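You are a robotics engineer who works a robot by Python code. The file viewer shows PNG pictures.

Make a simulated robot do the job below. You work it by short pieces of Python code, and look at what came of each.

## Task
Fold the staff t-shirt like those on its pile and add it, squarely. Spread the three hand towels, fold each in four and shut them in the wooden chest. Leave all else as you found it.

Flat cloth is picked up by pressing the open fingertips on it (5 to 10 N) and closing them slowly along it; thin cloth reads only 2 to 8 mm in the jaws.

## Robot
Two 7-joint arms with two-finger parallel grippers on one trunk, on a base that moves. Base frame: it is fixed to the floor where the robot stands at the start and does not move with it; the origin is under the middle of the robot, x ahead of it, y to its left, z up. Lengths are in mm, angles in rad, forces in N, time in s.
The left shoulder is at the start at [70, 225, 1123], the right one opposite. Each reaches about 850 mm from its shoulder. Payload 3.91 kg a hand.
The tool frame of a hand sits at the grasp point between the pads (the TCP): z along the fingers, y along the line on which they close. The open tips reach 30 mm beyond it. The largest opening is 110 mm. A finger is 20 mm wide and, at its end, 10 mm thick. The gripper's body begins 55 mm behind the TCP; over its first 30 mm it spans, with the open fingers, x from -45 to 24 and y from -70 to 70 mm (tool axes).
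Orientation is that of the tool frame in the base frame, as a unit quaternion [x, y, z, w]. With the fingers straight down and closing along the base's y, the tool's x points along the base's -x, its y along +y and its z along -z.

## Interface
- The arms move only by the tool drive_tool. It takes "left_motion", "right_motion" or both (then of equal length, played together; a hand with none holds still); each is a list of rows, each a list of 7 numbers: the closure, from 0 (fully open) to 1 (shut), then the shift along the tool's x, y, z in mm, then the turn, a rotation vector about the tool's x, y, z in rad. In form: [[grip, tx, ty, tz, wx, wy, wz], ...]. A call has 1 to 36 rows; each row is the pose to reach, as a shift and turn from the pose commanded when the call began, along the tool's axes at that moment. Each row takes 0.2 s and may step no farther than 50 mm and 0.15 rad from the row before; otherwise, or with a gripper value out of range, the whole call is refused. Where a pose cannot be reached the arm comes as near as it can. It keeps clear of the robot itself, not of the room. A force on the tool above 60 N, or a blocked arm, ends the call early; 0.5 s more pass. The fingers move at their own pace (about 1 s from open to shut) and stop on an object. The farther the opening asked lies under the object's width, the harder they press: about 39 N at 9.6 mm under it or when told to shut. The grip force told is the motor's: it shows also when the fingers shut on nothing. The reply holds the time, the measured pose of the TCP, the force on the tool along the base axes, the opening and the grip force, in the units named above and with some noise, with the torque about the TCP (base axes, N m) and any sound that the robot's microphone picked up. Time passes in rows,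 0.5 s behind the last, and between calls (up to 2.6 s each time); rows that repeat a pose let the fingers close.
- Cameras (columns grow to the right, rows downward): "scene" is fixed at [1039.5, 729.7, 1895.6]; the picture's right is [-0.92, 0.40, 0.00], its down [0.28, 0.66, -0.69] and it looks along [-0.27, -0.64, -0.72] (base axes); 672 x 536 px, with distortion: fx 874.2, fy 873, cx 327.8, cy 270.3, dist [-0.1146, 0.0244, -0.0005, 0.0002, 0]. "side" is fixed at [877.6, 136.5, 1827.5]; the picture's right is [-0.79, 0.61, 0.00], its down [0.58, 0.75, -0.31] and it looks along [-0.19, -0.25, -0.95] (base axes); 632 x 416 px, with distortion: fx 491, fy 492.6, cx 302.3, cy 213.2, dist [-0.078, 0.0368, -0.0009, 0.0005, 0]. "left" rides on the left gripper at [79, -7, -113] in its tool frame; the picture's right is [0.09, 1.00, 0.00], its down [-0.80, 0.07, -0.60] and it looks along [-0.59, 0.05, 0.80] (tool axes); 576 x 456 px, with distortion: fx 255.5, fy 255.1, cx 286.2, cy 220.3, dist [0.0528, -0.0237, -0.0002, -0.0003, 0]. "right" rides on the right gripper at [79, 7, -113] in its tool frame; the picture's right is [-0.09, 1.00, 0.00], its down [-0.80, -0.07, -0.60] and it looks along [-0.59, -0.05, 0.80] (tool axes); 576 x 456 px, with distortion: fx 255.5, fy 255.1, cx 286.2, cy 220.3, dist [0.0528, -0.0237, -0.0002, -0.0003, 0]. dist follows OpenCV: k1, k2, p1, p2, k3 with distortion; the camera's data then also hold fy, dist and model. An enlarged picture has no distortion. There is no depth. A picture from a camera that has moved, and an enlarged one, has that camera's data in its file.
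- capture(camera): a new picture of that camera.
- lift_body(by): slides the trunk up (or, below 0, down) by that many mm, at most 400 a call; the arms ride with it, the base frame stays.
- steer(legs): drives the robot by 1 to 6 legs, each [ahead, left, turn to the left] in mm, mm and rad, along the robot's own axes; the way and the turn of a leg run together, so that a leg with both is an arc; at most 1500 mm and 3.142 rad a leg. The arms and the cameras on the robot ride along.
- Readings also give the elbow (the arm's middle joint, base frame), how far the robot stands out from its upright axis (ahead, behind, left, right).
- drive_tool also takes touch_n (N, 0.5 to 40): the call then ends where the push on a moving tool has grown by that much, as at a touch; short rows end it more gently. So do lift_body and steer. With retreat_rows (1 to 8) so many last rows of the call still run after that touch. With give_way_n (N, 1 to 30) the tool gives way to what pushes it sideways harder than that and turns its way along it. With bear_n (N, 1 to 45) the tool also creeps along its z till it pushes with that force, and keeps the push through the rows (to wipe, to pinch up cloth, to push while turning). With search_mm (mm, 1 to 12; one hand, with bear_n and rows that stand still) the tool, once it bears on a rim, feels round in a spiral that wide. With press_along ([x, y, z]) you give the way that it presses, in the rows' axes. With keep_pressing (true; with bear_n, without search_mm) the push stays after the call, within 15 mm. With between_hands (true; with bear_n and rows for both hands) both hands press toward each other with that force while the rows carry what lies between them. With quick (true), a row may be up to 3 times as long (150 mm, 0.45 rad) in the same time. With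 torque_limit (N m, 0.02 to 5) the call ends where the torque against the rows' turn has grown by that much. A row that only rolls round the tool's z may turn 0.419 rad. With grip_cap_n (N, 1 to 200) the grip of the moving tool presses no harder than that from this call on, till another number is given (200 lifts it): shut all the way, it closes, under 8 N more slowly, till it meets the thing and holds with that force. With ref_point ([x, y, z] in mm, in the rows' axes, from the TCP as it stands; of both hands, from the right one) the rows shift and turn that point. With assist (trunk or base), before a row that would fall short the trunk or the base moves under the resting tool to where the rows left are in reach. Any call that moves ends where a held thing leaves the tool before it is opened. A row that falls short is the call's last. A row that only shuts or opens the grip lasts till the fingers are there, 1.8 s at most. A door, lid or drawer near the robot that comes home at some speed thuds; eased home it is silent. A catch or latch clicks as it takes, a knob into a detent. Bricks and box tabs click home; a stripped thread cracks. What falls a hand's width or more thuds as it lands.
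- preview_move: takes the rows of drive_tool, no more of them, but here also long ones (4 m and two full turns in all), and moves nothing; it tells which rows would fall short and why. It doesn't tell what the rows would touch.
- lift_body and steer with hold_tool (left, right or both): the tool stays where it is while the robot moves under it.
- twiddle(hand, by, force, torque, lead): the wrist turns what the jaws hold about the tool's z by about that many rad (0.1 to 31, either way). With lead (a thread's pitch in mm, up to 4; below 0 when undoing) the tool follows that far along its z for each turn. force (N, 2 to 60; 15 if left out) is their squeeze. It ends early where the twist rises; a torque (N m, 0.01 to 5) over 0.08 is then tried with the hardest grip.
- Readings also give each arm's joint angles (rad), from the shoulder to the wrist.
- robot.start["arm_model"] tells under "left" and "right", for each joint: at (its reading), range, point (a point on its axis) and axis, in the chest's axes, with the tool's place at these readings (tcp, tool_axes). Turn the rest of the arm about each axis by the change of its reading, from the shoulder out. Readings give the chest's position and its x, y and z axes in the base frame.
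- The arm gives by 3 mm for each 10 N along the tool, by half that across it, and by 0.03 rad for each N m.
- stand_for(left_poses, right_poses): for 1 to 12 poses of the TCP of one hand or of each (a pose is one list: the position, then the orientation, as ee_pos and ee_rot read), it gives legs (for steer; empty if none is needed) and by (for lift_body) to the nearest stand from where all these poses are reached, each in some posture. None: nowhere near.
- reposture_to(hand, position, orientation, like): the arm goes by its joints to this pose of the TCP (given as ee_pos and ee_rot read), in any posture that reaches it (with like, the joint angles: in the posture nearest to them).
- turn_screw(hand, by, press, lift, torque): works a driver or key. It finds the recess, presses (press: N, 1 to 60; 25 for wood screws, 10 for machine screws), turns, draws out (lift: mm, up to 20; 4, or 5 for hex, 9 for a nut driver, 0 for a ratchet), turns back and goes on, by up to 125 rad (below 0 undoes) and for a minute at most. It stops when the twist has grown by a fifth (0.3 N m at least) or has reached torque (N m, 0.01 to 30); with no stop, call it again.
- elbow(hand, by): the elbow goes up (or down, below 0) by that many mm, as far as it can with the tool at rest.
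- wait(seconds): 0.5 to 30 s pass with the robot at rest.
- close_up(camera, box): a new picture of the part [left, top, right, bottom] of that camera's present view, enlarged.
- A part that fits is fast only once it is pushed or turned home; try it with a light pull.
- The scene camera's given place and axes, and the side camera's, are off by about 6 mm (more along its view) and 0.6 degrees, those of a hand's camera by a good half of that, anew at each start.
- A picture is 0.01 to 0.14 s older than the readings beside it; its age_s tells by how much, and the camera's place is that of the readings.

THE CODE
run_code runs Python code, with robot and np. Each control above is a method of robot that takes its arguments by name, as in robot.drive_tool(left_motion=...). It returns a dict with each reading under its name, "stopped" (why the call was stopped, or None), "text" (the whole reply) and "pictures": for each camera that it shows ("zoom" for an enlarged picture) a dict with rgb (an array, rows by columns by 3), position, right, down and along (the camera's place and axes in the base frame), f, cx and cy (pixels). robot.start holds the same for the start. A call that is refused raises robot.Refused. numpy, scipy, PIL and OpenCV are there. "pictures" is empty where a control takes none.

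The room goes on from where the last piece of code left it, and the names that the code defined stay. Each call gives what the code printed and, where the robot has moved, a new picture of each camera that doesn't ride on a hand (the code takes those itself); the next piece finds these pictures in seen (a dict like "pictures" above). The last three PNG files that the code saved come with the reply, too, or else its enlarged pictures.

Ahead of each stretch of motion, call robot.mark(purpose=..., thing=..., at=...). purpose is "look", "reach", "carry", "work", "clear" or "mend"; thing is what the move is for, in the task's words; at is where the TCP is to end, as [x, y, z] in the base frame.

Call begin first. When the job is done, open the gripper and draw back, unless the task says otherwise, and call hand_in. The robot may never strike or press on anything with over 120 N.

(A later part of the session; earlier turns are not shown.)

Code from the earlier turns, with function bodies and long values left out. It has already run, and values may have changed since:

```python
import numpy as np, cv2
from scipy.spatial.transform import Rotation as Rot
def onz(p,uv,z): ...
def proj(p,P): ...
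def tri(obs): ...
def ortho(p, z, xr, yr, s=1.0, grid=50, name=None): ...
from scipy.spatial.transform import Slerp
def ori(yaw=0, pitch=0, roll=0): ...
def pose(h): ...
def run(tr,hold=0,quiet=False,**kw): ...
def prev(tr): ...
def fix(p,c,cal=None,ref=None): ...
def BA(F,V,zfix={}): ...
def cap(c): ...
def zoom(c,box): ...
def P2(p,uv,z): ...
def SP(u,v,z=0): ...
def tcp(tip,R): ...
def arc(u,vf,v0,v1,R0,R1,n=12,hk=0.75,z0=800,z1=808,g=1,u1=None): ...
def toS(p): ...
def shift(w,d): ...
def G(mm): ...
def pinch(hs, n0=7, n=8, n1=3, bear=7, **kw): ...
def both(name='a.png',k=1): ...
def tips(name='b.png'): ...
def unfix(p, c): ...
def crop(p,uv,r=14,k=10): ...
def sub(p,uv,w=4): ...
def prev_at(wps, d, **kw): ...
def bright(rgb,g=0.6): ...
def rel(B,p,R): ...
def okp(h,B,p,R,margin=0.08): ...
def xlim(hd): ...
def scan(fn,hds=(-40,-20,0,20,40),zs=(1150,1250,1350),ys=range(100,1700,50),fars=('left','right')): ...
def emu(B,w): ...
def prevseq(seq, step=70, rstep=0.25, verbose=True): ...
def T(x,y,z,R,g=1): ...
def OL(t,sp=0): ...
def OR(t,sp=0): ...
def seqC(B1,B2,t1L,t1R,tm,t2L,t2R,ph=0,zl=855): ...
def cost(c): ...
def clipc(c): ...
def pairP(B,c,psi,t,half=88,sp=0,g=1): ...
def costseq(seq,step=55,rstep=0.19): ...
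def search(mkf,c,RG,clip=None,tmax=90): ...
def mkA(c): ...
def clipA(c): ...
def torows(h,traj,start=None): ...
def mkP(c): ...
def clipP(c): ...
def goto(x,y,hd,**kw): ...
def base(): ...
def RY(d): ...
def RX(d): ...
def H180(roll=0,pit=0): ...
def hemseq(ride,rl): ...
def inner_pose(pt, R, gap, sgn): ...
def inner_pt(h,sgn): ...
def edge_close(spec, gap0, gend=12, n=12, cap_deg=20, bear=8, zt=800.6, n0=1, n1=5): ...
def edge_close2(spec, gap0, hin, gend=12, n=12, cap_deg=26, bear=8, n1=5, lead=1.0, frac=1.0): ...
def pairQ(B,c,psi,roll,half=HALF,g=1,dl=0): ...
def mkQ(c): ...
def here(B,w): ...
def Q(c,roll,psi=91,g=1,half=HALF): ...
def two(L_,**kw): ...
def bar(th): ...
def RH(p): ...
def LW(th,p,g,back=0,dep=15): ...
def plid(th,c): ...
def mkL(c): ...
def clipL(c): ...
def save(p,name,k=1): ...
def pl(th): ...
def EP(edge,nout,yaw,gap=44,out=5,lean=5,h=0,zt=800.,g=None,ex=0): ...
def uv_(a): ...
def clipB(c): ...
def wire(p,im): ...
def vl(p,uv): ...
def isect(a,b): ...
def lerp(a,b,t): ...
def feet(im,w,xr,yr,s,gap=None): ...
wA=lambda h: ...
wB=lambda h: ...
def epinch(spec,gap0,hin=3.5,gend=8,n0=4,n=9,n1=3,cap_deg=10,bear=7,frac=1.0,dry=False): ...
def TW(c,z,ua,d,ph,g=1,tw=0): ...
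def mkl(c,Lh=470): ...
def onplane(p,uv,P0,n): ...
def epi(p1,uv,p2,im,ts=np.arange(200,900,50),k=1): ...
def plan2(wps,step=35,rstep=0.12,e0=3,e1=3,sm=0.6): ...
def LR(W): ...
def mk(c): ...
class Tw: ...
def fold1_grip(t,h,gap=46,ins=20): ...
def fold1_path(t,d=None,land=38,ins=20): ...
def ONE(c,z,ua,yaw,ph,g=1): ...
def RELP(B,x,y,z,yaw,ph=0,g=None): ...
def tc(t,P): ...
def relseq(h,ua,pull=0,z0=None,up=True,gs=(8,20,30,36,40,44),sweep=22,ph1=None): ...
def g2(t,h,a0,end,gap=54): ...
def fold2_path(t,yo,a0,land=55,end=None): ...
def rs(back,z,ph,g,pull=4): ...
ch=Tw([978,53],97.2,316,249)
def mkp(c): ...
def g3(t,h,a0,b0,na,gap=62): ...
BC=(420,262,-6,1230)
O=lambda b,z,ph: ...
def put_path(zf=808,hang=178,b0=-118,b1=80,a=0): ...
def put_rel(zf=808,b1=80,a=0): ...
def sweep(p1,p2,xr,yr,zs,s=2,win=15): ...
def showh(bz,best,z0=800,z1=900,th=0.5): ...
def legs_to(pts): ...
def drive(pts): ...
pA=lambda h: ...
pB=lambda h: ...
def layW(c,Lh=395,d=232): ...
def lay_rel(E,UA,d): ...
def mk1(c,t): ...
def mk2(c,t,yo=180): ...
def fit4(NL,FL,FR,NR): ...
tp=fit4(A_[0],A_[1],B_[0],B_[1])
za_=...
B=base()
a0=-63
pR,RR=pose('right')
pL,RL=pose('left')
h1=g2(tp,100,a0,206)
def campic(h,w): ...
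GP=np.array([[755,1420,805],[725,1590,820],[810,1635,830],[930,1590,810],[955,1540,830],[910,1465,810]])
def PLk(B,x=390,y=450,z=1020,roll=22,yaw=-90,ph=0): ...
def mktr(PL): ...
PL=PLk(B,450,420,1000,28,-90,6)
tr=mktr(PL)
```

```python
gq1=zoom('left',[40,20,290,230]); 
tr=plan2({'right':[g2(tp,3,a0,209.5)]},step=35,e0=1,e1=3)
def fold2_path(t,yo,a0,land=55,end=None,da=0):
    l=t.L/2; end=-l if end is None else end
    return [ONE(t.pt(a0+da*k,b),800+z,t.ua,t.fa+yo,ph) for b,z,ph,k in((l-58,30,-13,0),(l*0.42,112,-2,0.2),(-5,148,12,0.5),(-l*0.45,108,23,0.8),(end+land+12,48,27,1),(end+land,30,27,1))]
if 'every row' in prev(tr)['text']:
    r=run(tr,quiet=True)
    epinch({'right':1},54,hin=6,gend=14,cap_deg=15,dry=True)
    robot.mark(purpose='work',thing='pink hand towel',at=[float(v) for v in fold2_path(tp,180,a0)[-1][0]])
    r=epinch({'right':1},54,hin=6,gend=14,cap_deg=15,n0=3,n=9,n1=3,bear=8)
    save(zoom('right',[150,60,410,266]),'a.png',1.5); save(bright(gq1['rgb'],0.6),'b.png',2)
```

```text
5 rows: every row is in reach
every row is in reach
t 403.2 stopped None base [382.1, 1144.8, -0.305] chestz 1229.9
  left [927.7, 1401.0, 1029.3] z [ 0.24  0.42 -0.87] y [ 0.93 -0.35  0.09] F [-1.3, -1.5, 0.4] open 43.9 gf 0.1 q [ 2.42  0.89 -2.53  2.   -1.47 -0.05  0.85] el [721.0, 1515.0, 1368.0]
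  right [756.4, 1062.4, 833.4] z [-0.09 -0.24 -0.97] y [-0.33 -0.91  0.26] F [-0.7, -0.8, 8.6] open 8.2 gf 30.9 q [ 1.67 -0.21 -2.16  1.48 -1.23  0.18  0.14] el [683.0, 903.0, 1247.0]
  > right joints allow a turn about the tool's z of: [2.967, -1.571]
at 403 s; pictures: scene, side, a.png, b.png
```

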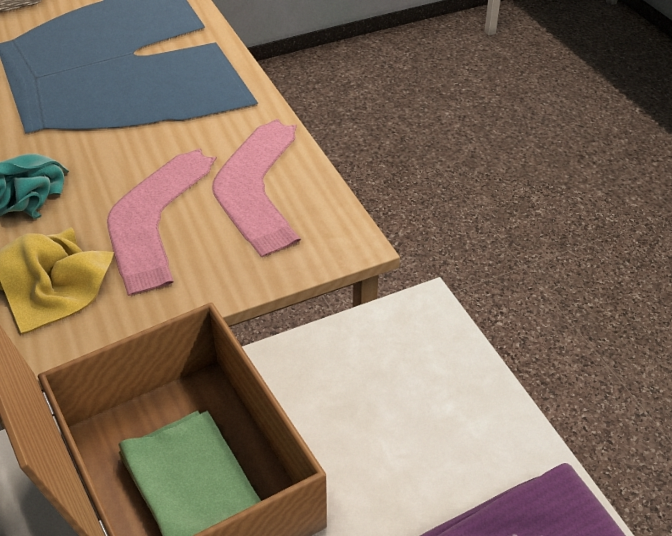

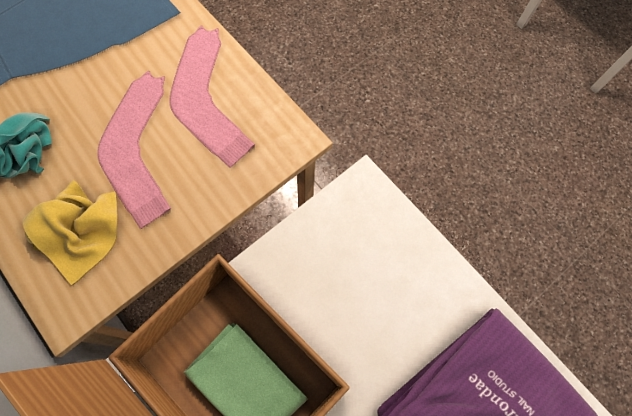

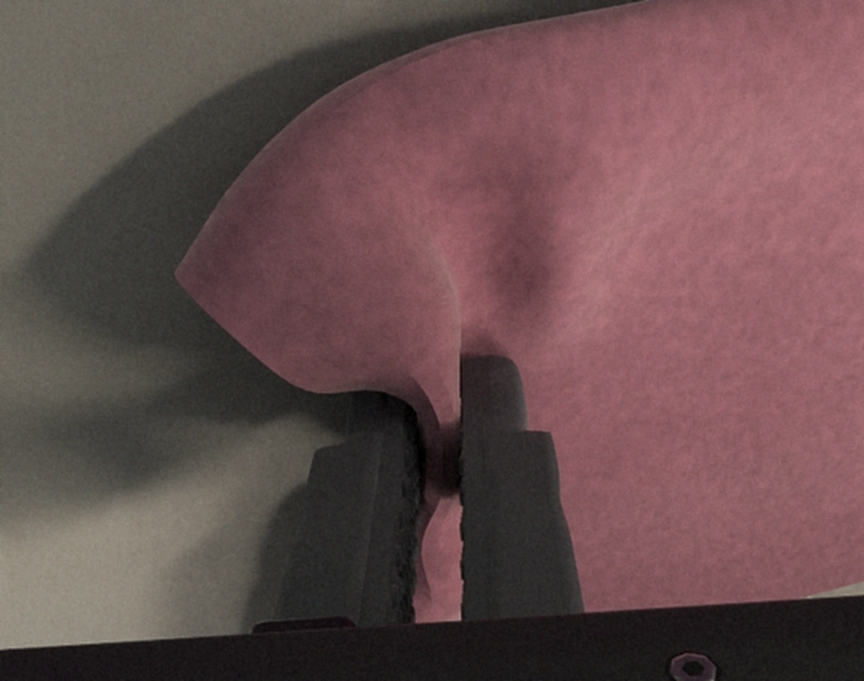

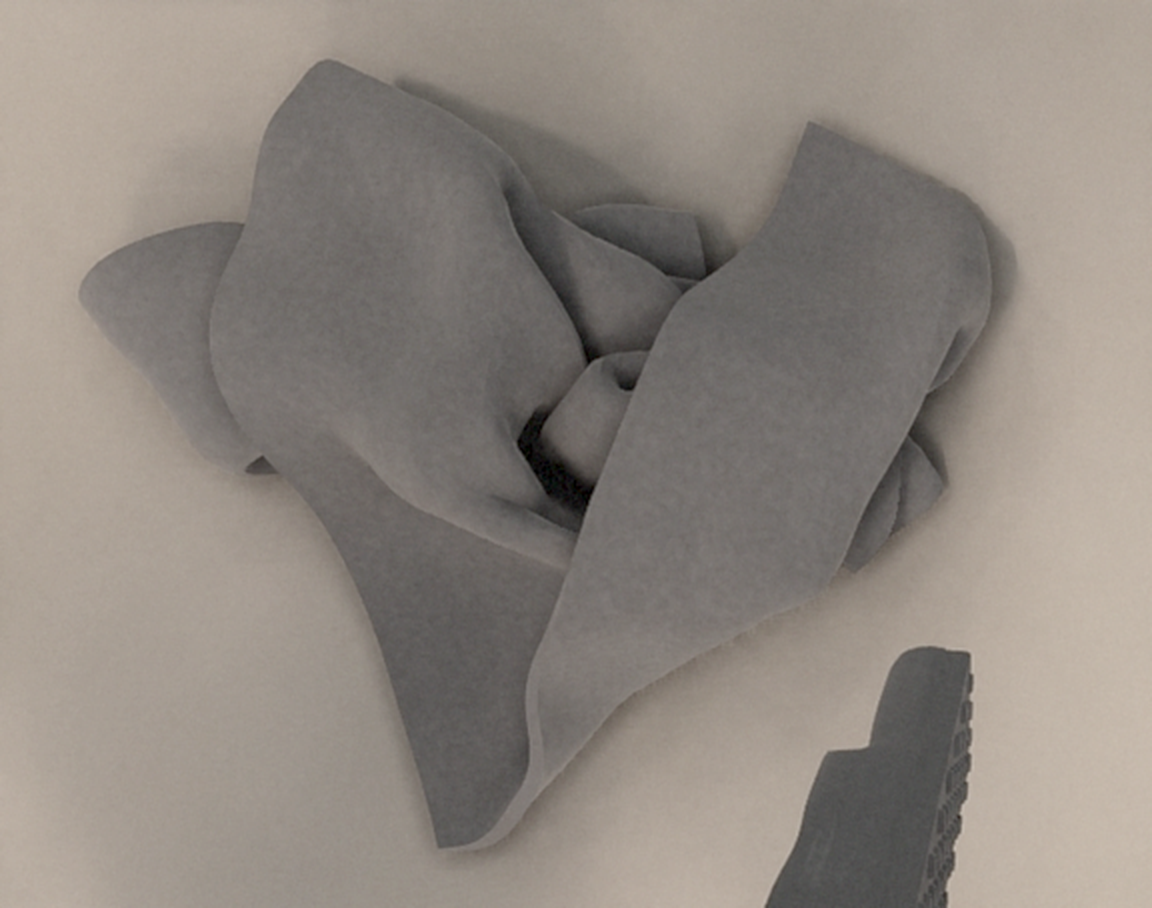

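```python
tr=plan2({'right':fold2_path(tp,180,a0,54,-207,da=5)},step=28,e0=2,e1=3)
if 'every row' in prev(tr)['text']:
    r=run(tr); zr=zoom('right',[60,30,400,280]); save(zr,'b.png',2)
```

```text
19 rows: every row is in reach
t 408.2 stopped None base [382.1, 1144.8, -0.305] chestz 1228.6
  left [927.7, 1399.4, 1029.7] z [ 0.24  0.42 -0.87] y [ 0.93 -0.35  0.09] F [-0.5, -0.9, 0.8] open 43.9 gf 0.0 q [ 2.42  0.89 -2.54  1.99 -1.47 -0.04  0.85] el [720.0, 1516.0, 1366.0]
  right [644.2, 736.9, 851.5] z [ 0.16  0.43 -0.89] y [-0.3  -0.84 -0.46] F [0.3, -2.2, -2.1] open 7.1 gf 27.4 q [ 1.68  1.46 -2.16  1.92 -0.89  0.28 -1.09] el [342.0, 615.0, 1223.0]
  > right joints allow a turn about the tool's z of: [4.014, -1.92]
at 408 s; pictures: scene, side, b.png
```

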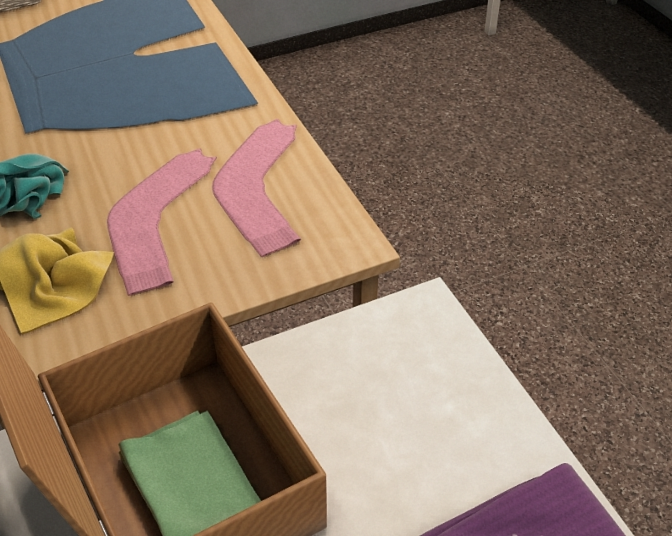

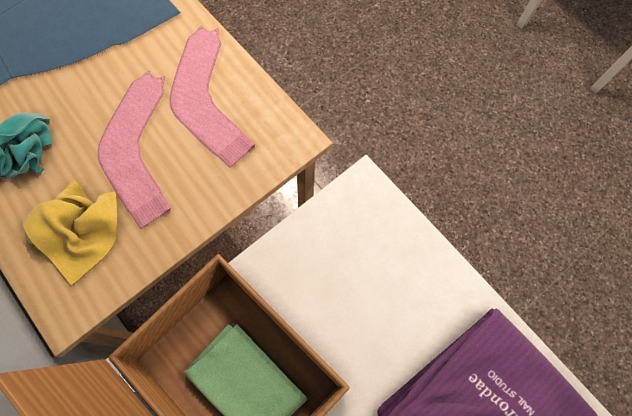

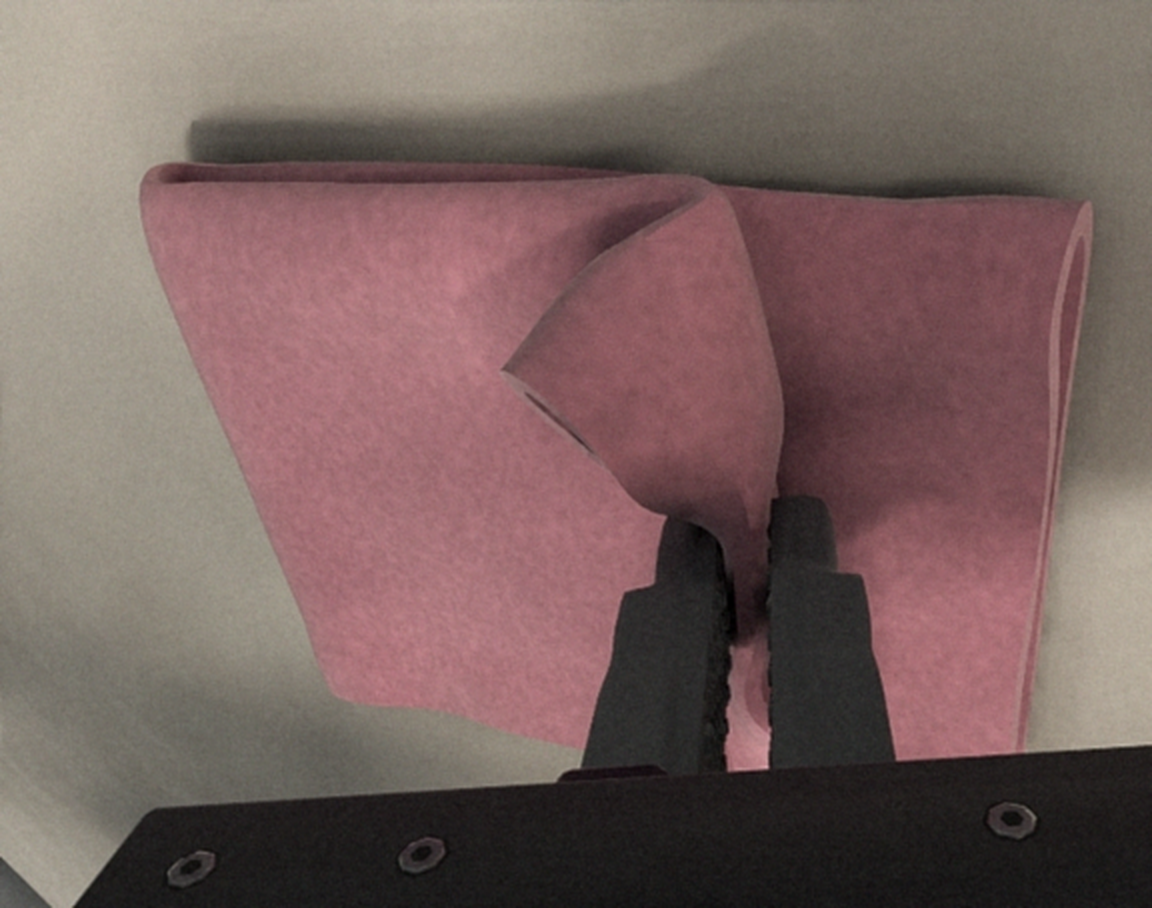

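```python
print('spine',tc(tp,onz(zr,np.array([[142,200],[240,470],[330,690]])/2,814)))
print('end',tc(tp,onz(zr,np.array([[1090,230],[1055,480],[1024,745]])/2,805)))
print('top far edge',tc(tp,onz(zr,np.array([[400,184],[680,177]])/2,822)),'low far edge',tc(tp,onz(zr,np.array([[400,163],[900,198],[1080,202]])/2,806)))
print('near edge',tc(tp,onz(zr,np.array([[400,707],[570,746]])/2,817)))
```

```text
spine [[   1.8    5.2]
 [ -65.6   15.9]
 [-145.3   22.8]]
end [[  -5.3 -203.4]
 [ -43.9 -202.7]
 [-103.4 -202.8]]
top far edge [[   4.9  -87.4]
 [   5.  -146.2]] low far edge [[   6.3  -71.4]
 [  -0.8 -175.1]
 [  -1.5 -201.8]]
near edge [[-139.   -16.2]
 [-132.7  -84.5]]
at 408 s; pictures: none, as the robot has not moved
```

```python
def rel2(t,a0,b0,pull):
    rs=lambda back,z,ph,g: ONE(t.pt(a0,b0-pull-back),z,t.ua,t.fa+180,ph,g)
    return [rs(-pull*0.4,829,29,1),rs(0,827,31,1),rs(0,826,31,G(14)),rs(2,826,31,G(24)),rs(10,826,30,G(30)),rs(24,827,29,G(32)),rs(40,830,27,G(34)),rs(52,848,23,G(40)),rs(50,885,17,G(48)),rs(30,920,11,G(56)),rs(0,945,5,G(62))]
tr={'right':rel2(tp,a0+5,-153,11)}
if 'every row' in prev(tr)['text']:
    r=run(tr); zr=zoom('right',[100,0,420,260]); save(zr,'b.png',2)
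```

```text
11 rows: every row is in reach
t 411.1 stopped None base [382.2, 1144.9, -0.305] chestz 1230.1
  left [927.3, 1399.2, 1029.9] z [ 0.24  0.42 -0.87] y [ 0.93 -0.35  0.09] F [-1.1, -0.5, 0.4] open 43.9 gf 0.0 q [ 2.42  0.89 -2.54  2.   -1.47 -0.05  0.85] el [720.0, 1516.0, 1367.0]
  right [644.3, 738.4, 975.1] z [ 0.03  0.08 -1.  ] y [-0.34 -0.94 -0.09] F [1.0, -2.1, -0.9] open 62.6 gf 0.1 q [ 1.94  1.37 -1.94  2.17 -1.46  0.11 -0.73] el [367.0, 613.0, 1252.0]
  > right joints allow a turn about the tool's z of: [3.665, -2.269]
at 411 s; pictures: scene, side, b.png
```

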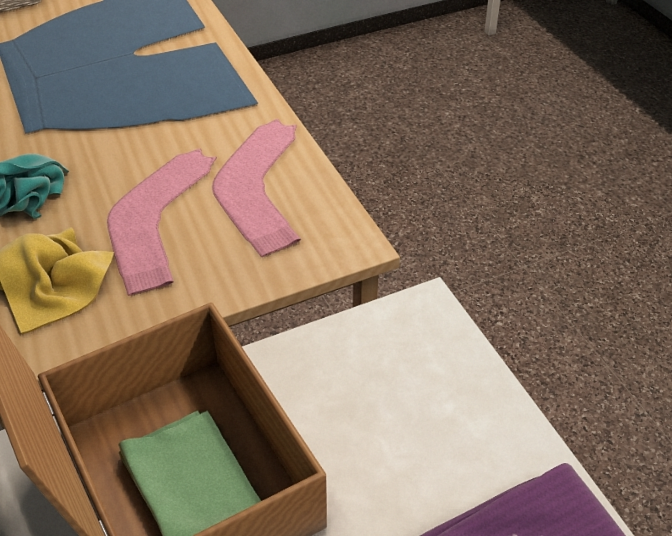

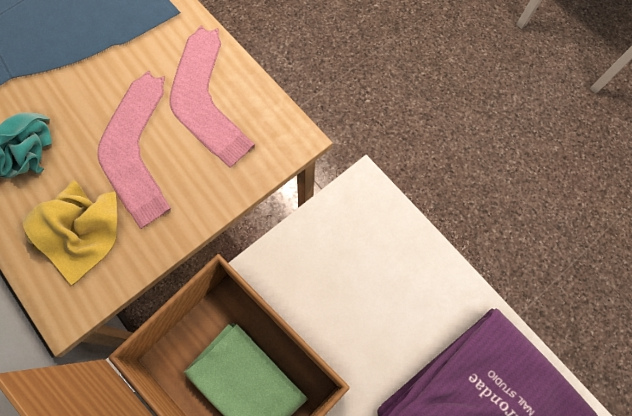

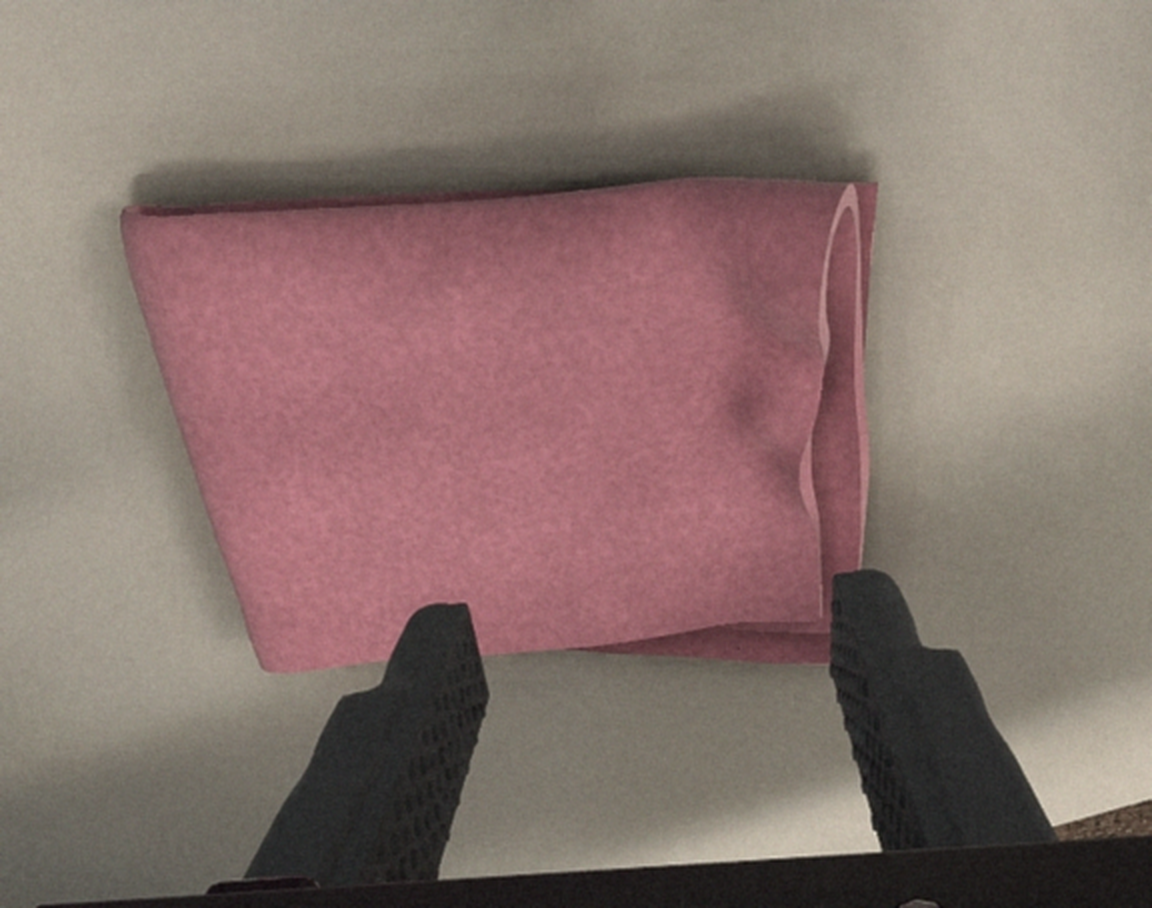

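```python
S=tc(tp,onz(zr,np.array([[122,220],[185,440],[262,665]])/2,815)); print('spine',S)
print('top corners',tc(tp,onz(zr,np.array([[852,186],[822,618]])/2,820)),'low',tc(tp,onz(zr,np.array([[877,184],[828,660]])/2,806)))
sa=(S[0]+S[2])/2; na=tp.ua-np.degrees(np.arctan2(S[2][1]-S[0][1],S[0][0]-S[2][0]))*0.6; print(sa,na)
tr=plan2({'right':[g3(tp,70,sa[0],sa[1]+1,na),g3(tp,3,sa[0],sa[1]+1,na)]},step=[40,25],e0=2,e1=3)
robot.mark(purpose='reach',thing='pink hand towel',at=[float(v) for v in tr['right'][-1][0]])
if 'every row' in prev(tr)['text']:
    r=run(tr); save(zoom('right',[100,0,420,260]),'a.png',1.6)
    epinch({'right':1},62,hin=12,gend=18,cap_deg=24,dry=True)
```

```text
spine [[   7.7  -11.2]
 [ -50.9   -4.1]
 [-131.6    0.8]]
top corners [[  -0.6 -206. ]
 [-119.1 -200. ]] low [[  -1.9 -213.5]
 [-143.1 -203.1]]
[-61.95  -5.2 ] 67.10182747749477
10 rows: every row is in reach
t 414.0 stopped None base [382.1, 1144.8, -0.305] chestz 1230.0
  left [928.1, 1400.6, 1029.1] z [ 0.24  0.42 -0.87] y [ 0.93 -0.35  0.09] F [0.4, -1.1, -0.3] open 43.9 gf 0.0 q [ 2.42  0.89 -2.54  2.   -1.47 -0.05  0.85] el [720.0, 1516.0, 1367.0]
  right [689.0, 875.0, 839.5] z [-0.08 -0.18 -0.98] y [-0.38 -0.91  0.19] F [1.3, -1.5, -2.3] open 62.6 gf 0.1 q [ 1.69  0.52 -2.18  1.98 -1.22 -0.13 -0.06] el [598.0, 704.0, 1250.0]
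  > right joints allow a turn about the tool's z of: [3.142, -2.967]
every row is in reach
at 414 s; pictures: scene, side, a.png
```

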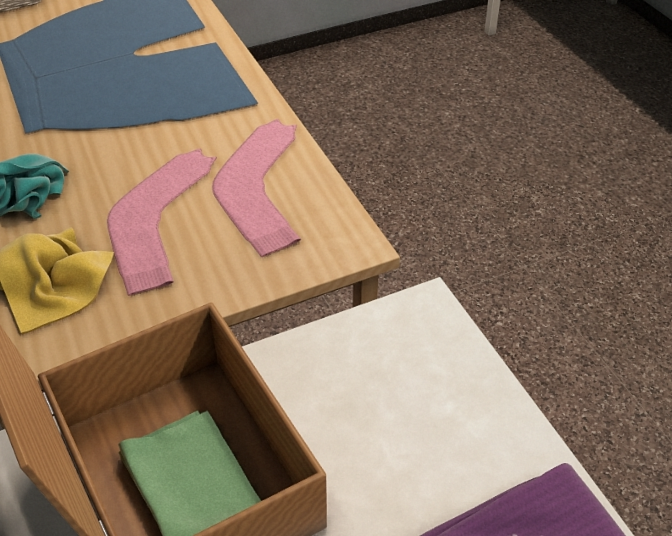

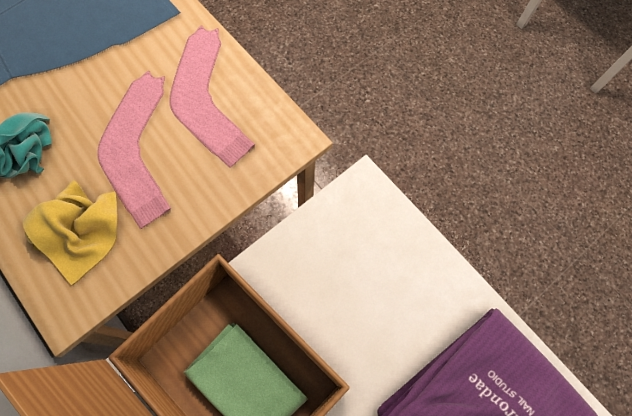

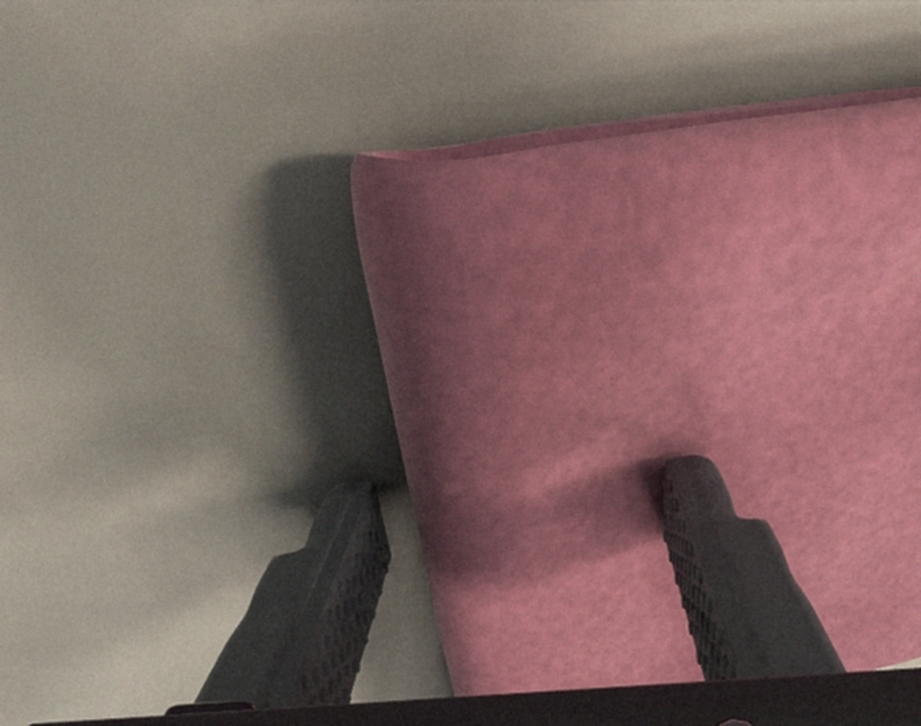

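```python
r=epinch({'right':1},62,hin=12,gend=18,cap_deg=24,n0=3,n=10,n1=3,bear=8); save(zoom('right',[100,0,420,260]),'c.png',1.4)
def lift_packet(t,sa,na):
    cw=emu(BC,ONE(ch.pt(0,-108),1150,ch.ua+180,ch.fa+180,0))
    O=lambda b,z,ph: ONE(t.pt(sa[0],sa[1]+b),z,na+180,na+90,ph)
    return plan2({'right':[O(-47,835,22),O(-95,930,10),O(-135,1010,2),cw]},step=[20,32,36,40],e0=2,e1=3)
if r['right_opening']>9:
    tr=lift_packet(tp,sa,na)
    robot.mark(purpose='carry',thing='pink hand towel',at=[967,140,878])
    if 'every row' in prev(tr)['text']:
        r=run(tr); a,b=both('a.png',1.3)
```

```text
t 418.0 stopped None base [382.2, 1144.8, -0.305] chestz 1230.0
  left [927.9, 1401.0, 1029.2] z [ 0.24  0.42 -0.87] y [ 0.93 -0.35  0.09] F [-1.8, -0.2, 0.1] open 43.9 gf 0.1 q [ 2.42  0.89 -2.54  2.   -1.47 -0.05  0.85] el [720.0, 1516.0, 1367.0]
  right [684.0, 862.3, 836.4] z [-0.16 -0.38 -0.91] y [-0.36 -0.84  0.41] F [0.4, -1.4, 8.9] open 12.9 gf 36.2 q [ 1.66  0.34 -2.2   1.87 -1.39 -0.09  0.04] el [632.0, 745.0, 1242.0]
  > right joints allow a turn about the tool's z of: [2.967, -3.142]
17 rows: every row is in reach
t 422.0 stopped None base [382.1, 1144.8, -0.305] chestz 1229.8
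  left [927.9, 1400.2, 1029.5] z [ 0.24  0.42 -0.87] y [ 0.93 -0.35  0.09] F [-0.6, 0.3, 1.0] open 43.9 gf 0.0 q [ 2.42  0.9  -2.54  2.   -1.47 -0.05  0.85] el [719.0, 1517.0, 1367.0]
  right [881.5, 725.9, 1176.1] z [ 0.    0.01 -1.  ] y [-0.08 -1.   -0.01] F [1.3, -1.7, -1.7] open 12.2 gf 33.9 q [ 2.33  0.25 -2.55  1.03 -1.39  0.99 -1.3 ] el [578.0, 785.0, 1420.0]
  > right joints allow a turn about the tool's z of: [4.363, -1.571]
at 422 s; pictures: scene, side, c.png, a.png
```

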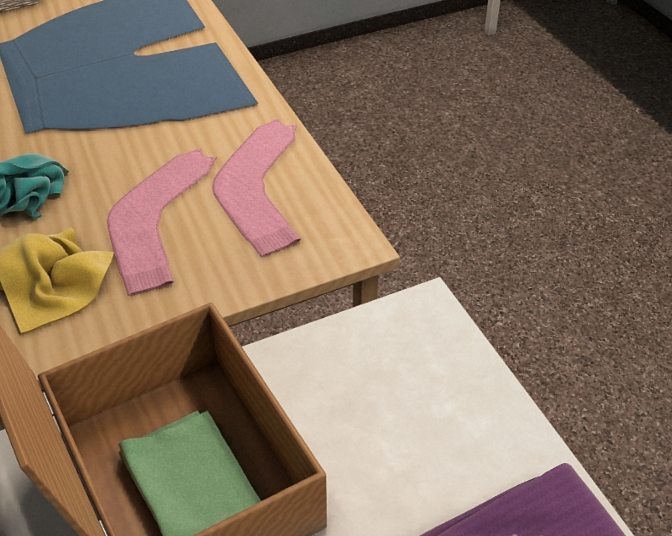

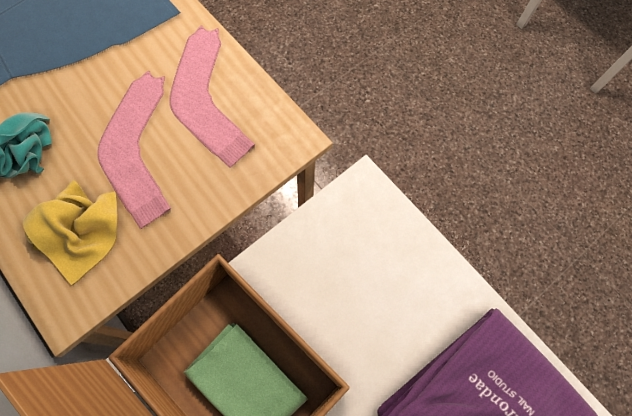

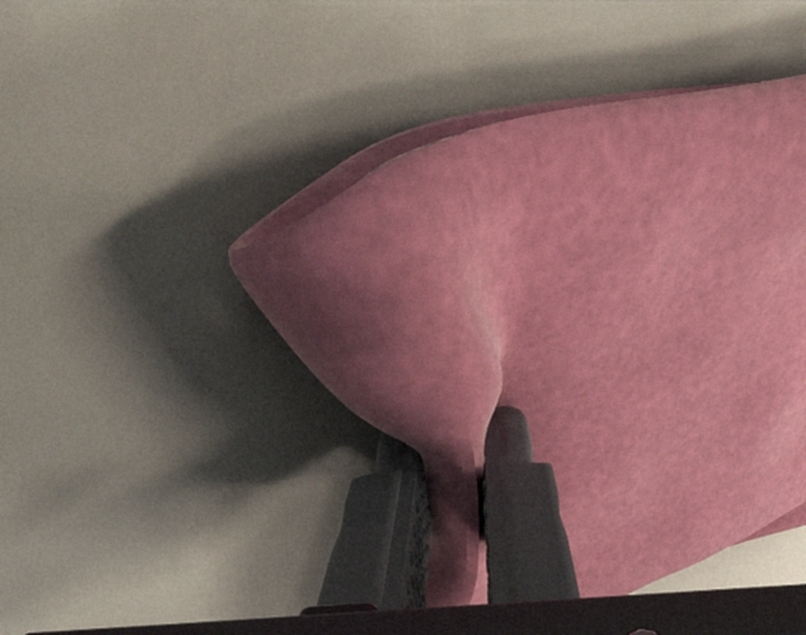

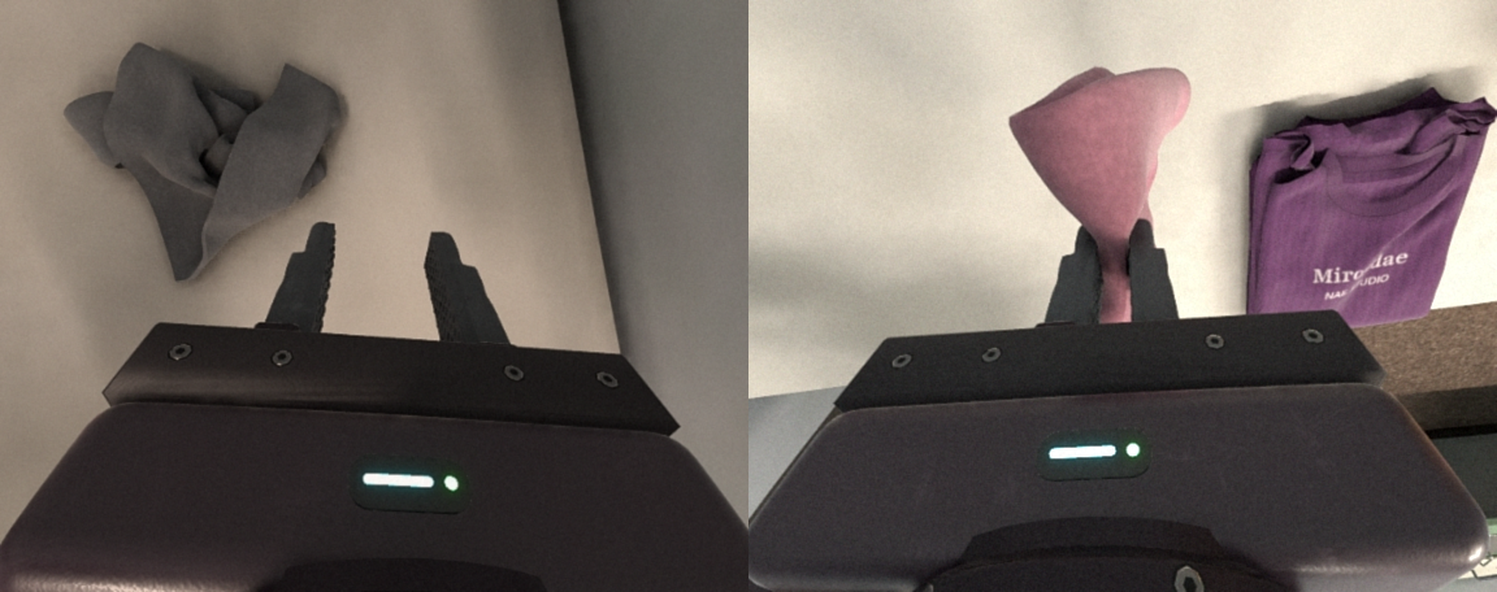

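```python
gq2=zoom('left',[170,35,285,130]); gq3=zoom('left',[100,140,215,230])
drive([BC[:3]])
zs_=zoom('scene',[30,180,330,480]); zd_=zoom('side',[90,190,360,416]); save(zs_,'a.png',1.5); save(zd_,'b.png',1.5)
```

```text
clearance 74
t 430.2 stopped None base [423.2, 264.9, -0.113] chestz 1229.7
  left [905.2, 614.0, 1029.2] z [ 0.16  0.46 -0.87] y [ 0.98 -0.16  0.09] F [-1.4, -0.9, 0.9] open 43.9 gf 0.0 q [ 2.42  0.9  -2.54  2.   -1.47 -0.05  0.85] el [678.0, 688.0, 1367.0]
  right [990.9, -55.9, 1175.7] z [-0.    0.01 -1.  ] y [ 0.12 -0.99 -0.01] F [-0.1, -0.4, -2.2] open 12.2 gf 33.4 q [ 2.33  0.25 -2.55  1.03 -1.39  0.99 -1.31] el [681.0, -56.0, 1420.0]
at 430 s; pictures: scene, side, a.png, b.png
```

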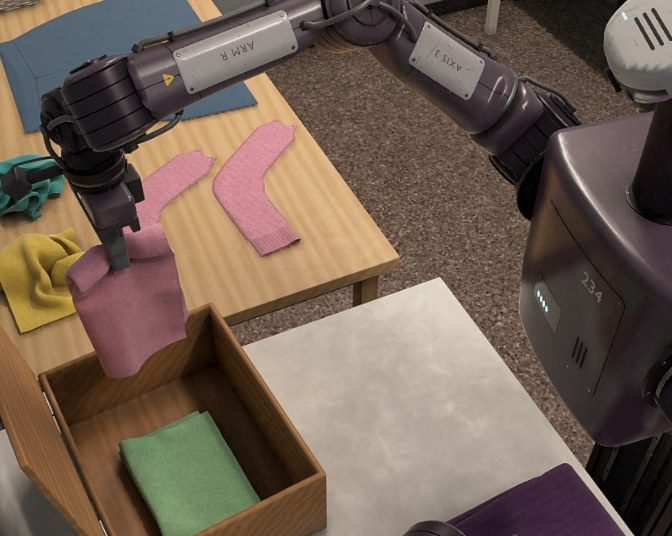

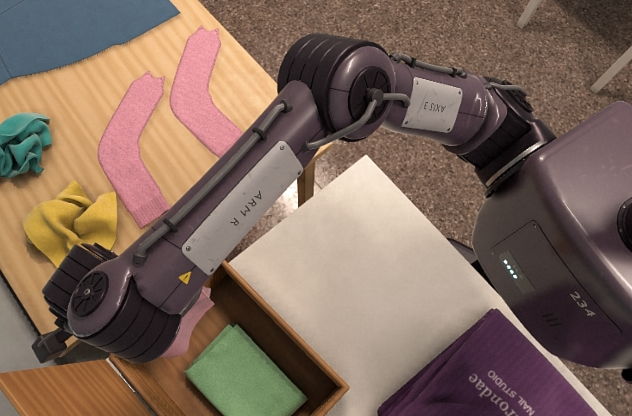

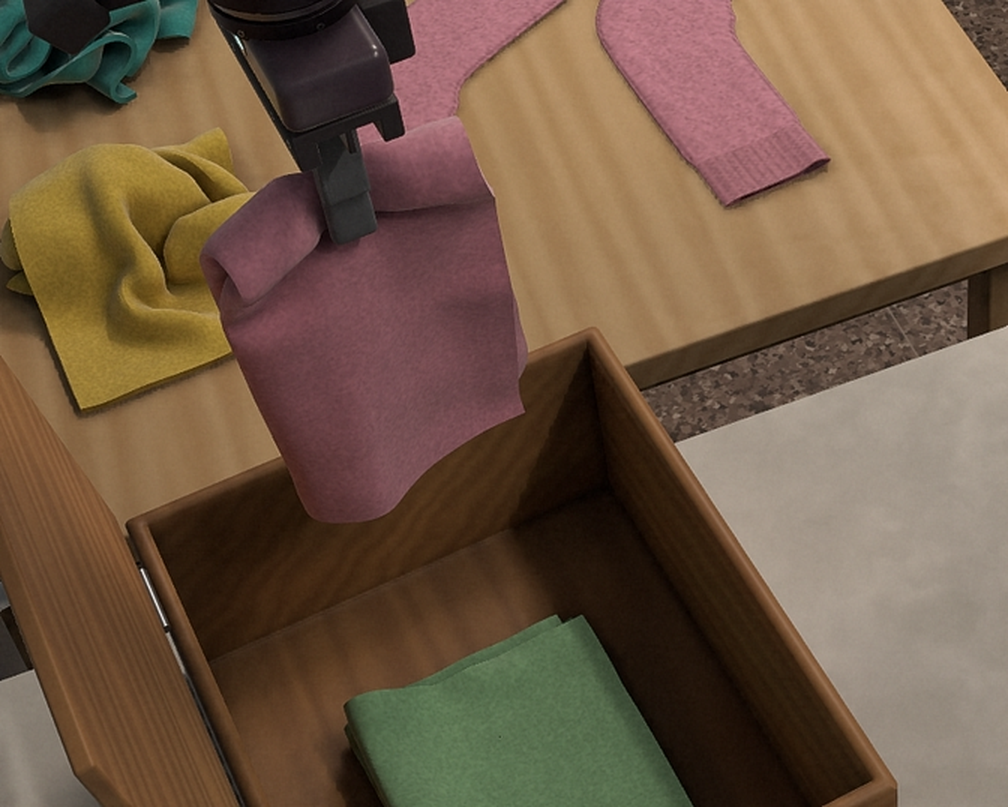

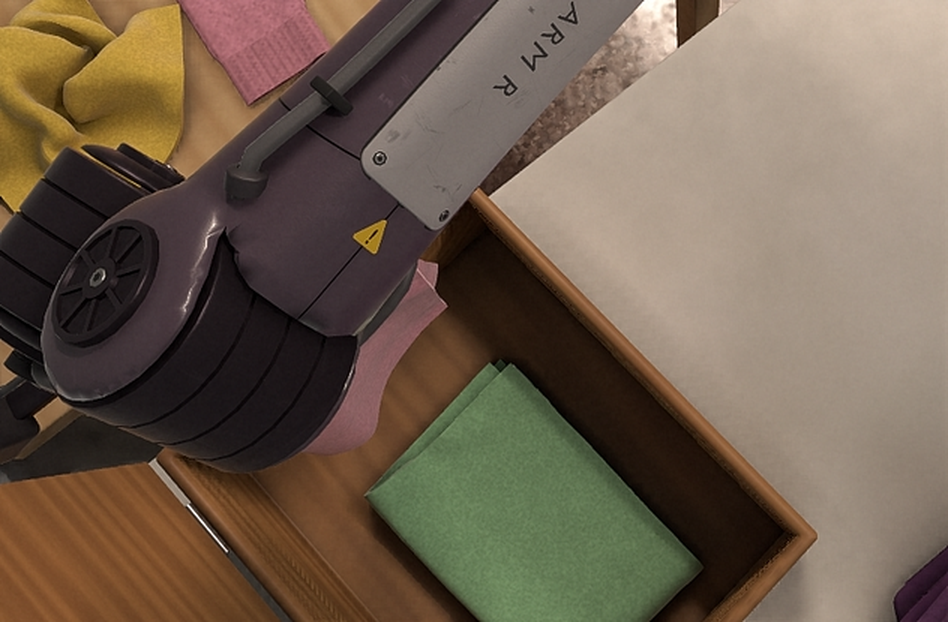

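```python
zs_=zoom('scene',[60,220,210,390]); zd_=zoom('side',[105,255,235,370]); save(bright(zs_['rgb'],0.7),'a.png',1.6); save(bright(zd_['rgb'],0.8),'b.png',1.6)
p,R=pose('right'); print('tip',tc(ch,p),p[2]-30)
```

```text
tip [[  -0.9 -109.7]] 1145.7
at 433 s; pictures: a.png, b.png
```

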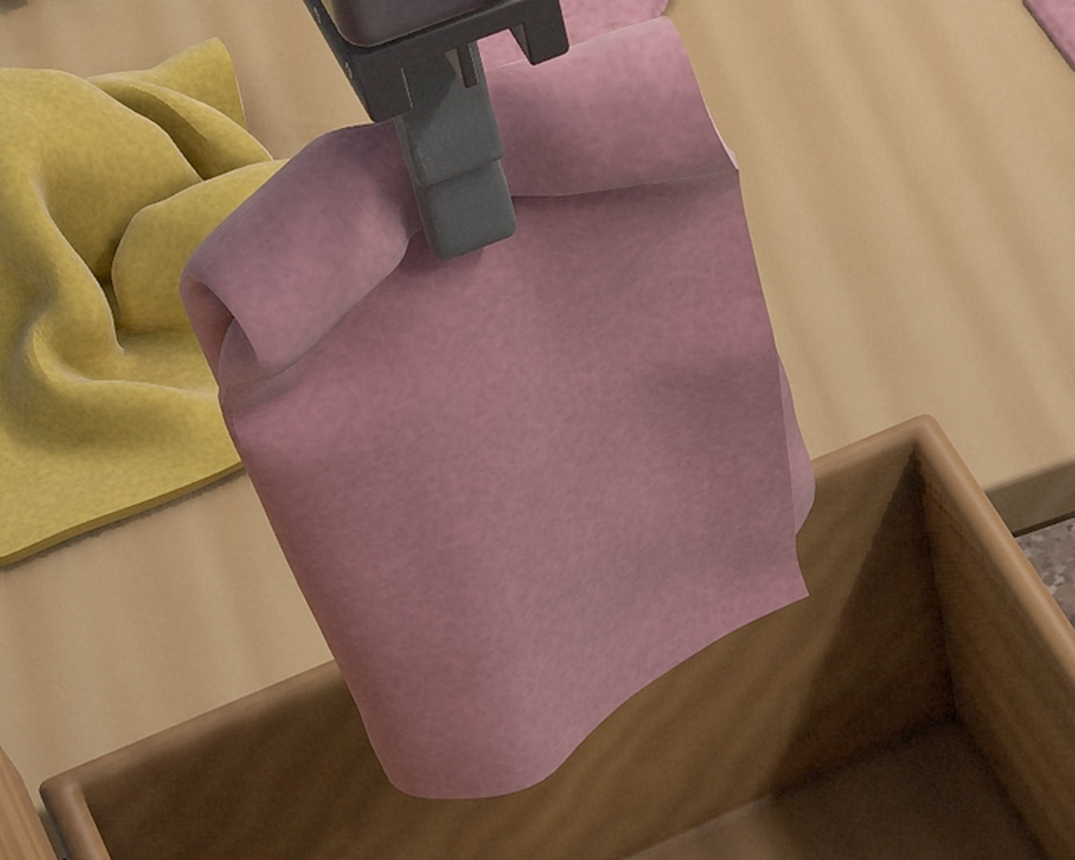

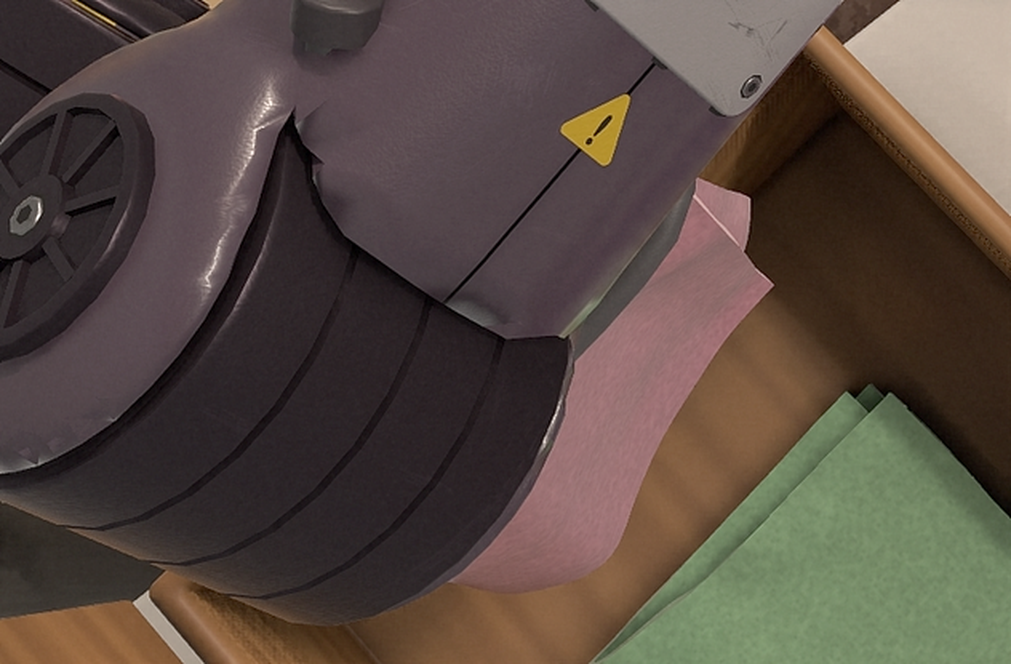

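```python
X=tri([(zs_,np.array([808,596])/1.6),(zd_,np.array([773,286])/1.6)]); print(X,tc(ch,X[0]))
X=tri([(zs_,np.array([530,785])/1.6),(zd_,np.array([595,572])/1.6)]); print(X,tc(ch,X[0]))
def put_path(zf=808,hang=178,b0=-118,b1=80,a=0,ph1=-5):
    O=lambda b,z,ph,g=1: ONE(ch.pt(a,b),z,ch.ua+180,ch.fa+180,ph,g)
    return [O(b0,zf+hang+75,0),O(b0,zf+hang+24,0),O(b0+26,zf+hang-4,2),O(b0+75,zf+hang-38,6),O(lerp(b0,b1,0.68),zf+hang*0.45,6),O(b1-16,zf+34,ph1/3),O(b1,zf+20,ph1)]
tr=plan2({'right':put_path(zf=829,hang=174,b0=-108,b1=84,a=1,ph1=-8)},step=[30,30,24,24,24,22,16],e0=2,e1=2); prev(tr)
```

```text
(array([924.7, -47.5, 971.1]), [0.1, 0.1]) [[-65.5 -93. ]]
(array([1012.3,   -8.9,  978.5]), [1.7, 1.7]) [[ 26.3 -65.7]]
18 rows: every row is in reach
at 433 s; pictures: scene, side
```

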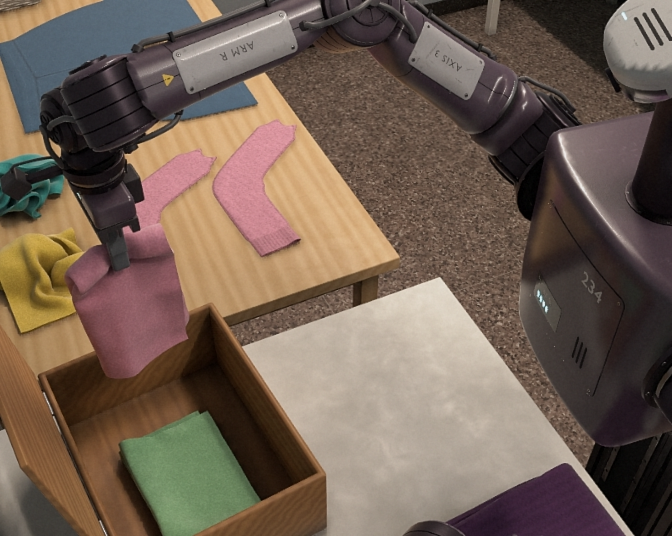

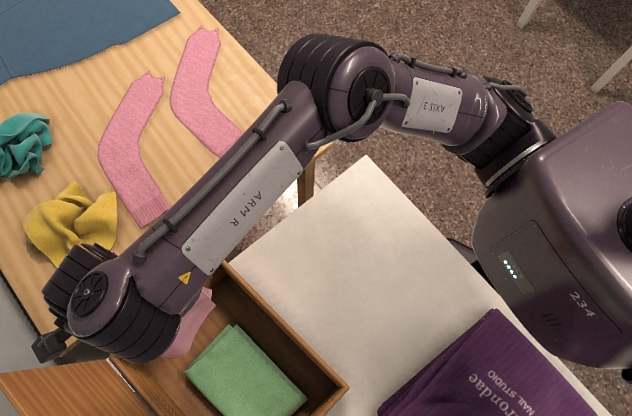

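```python
tr=plan2({'right':put_path(zf=829,hang=172,b0=-120,b1=86,a=1,ph1=-8)},step=[30,30,24,24,24,22,16],e0=2,e1=2)
if 'every row' in prev(tr)['text']:
    r=run(tr); zd_=zoom('side',[130,270,340,416]); save(zd_,'a.png',1.5); zr=cap('right'); save(zr,'b.png',1.8)
```

```text
18 rows: every row is in reach
t 437.6 stopped None base [423.3, 264.7, -0.113] chestz 1230.4
  left [905.0, 614.6, 1029.1] z [ 0.16  0.46 -0.87] y [ 0.98 -0.16  0.09] F [-2.2, -1.3, 0.9] open 43.9 gf 0.1 q [ 2.42  0.9  -2.54  2.   -1.47 -0.05  0.85] el [678.0, 688.0, 1368.0]
  right [968.0, 135.2, 878.9] z [-0.01  0.14 -0.99] y [ 0.12 -0.98 -0.14] F [2.3, -1.1, -1.8] open 12.2 gf 32.7 q [ 1.71  0.25 -2.14  1.27 -0.98  0.37 -0.72] el [750.0, -58.0, 1262.0]
  > right joints allow a turn about the tool's z of: [4.014, -2.618]
at 438 s; pictures: scene, side, a.png, b.png
```

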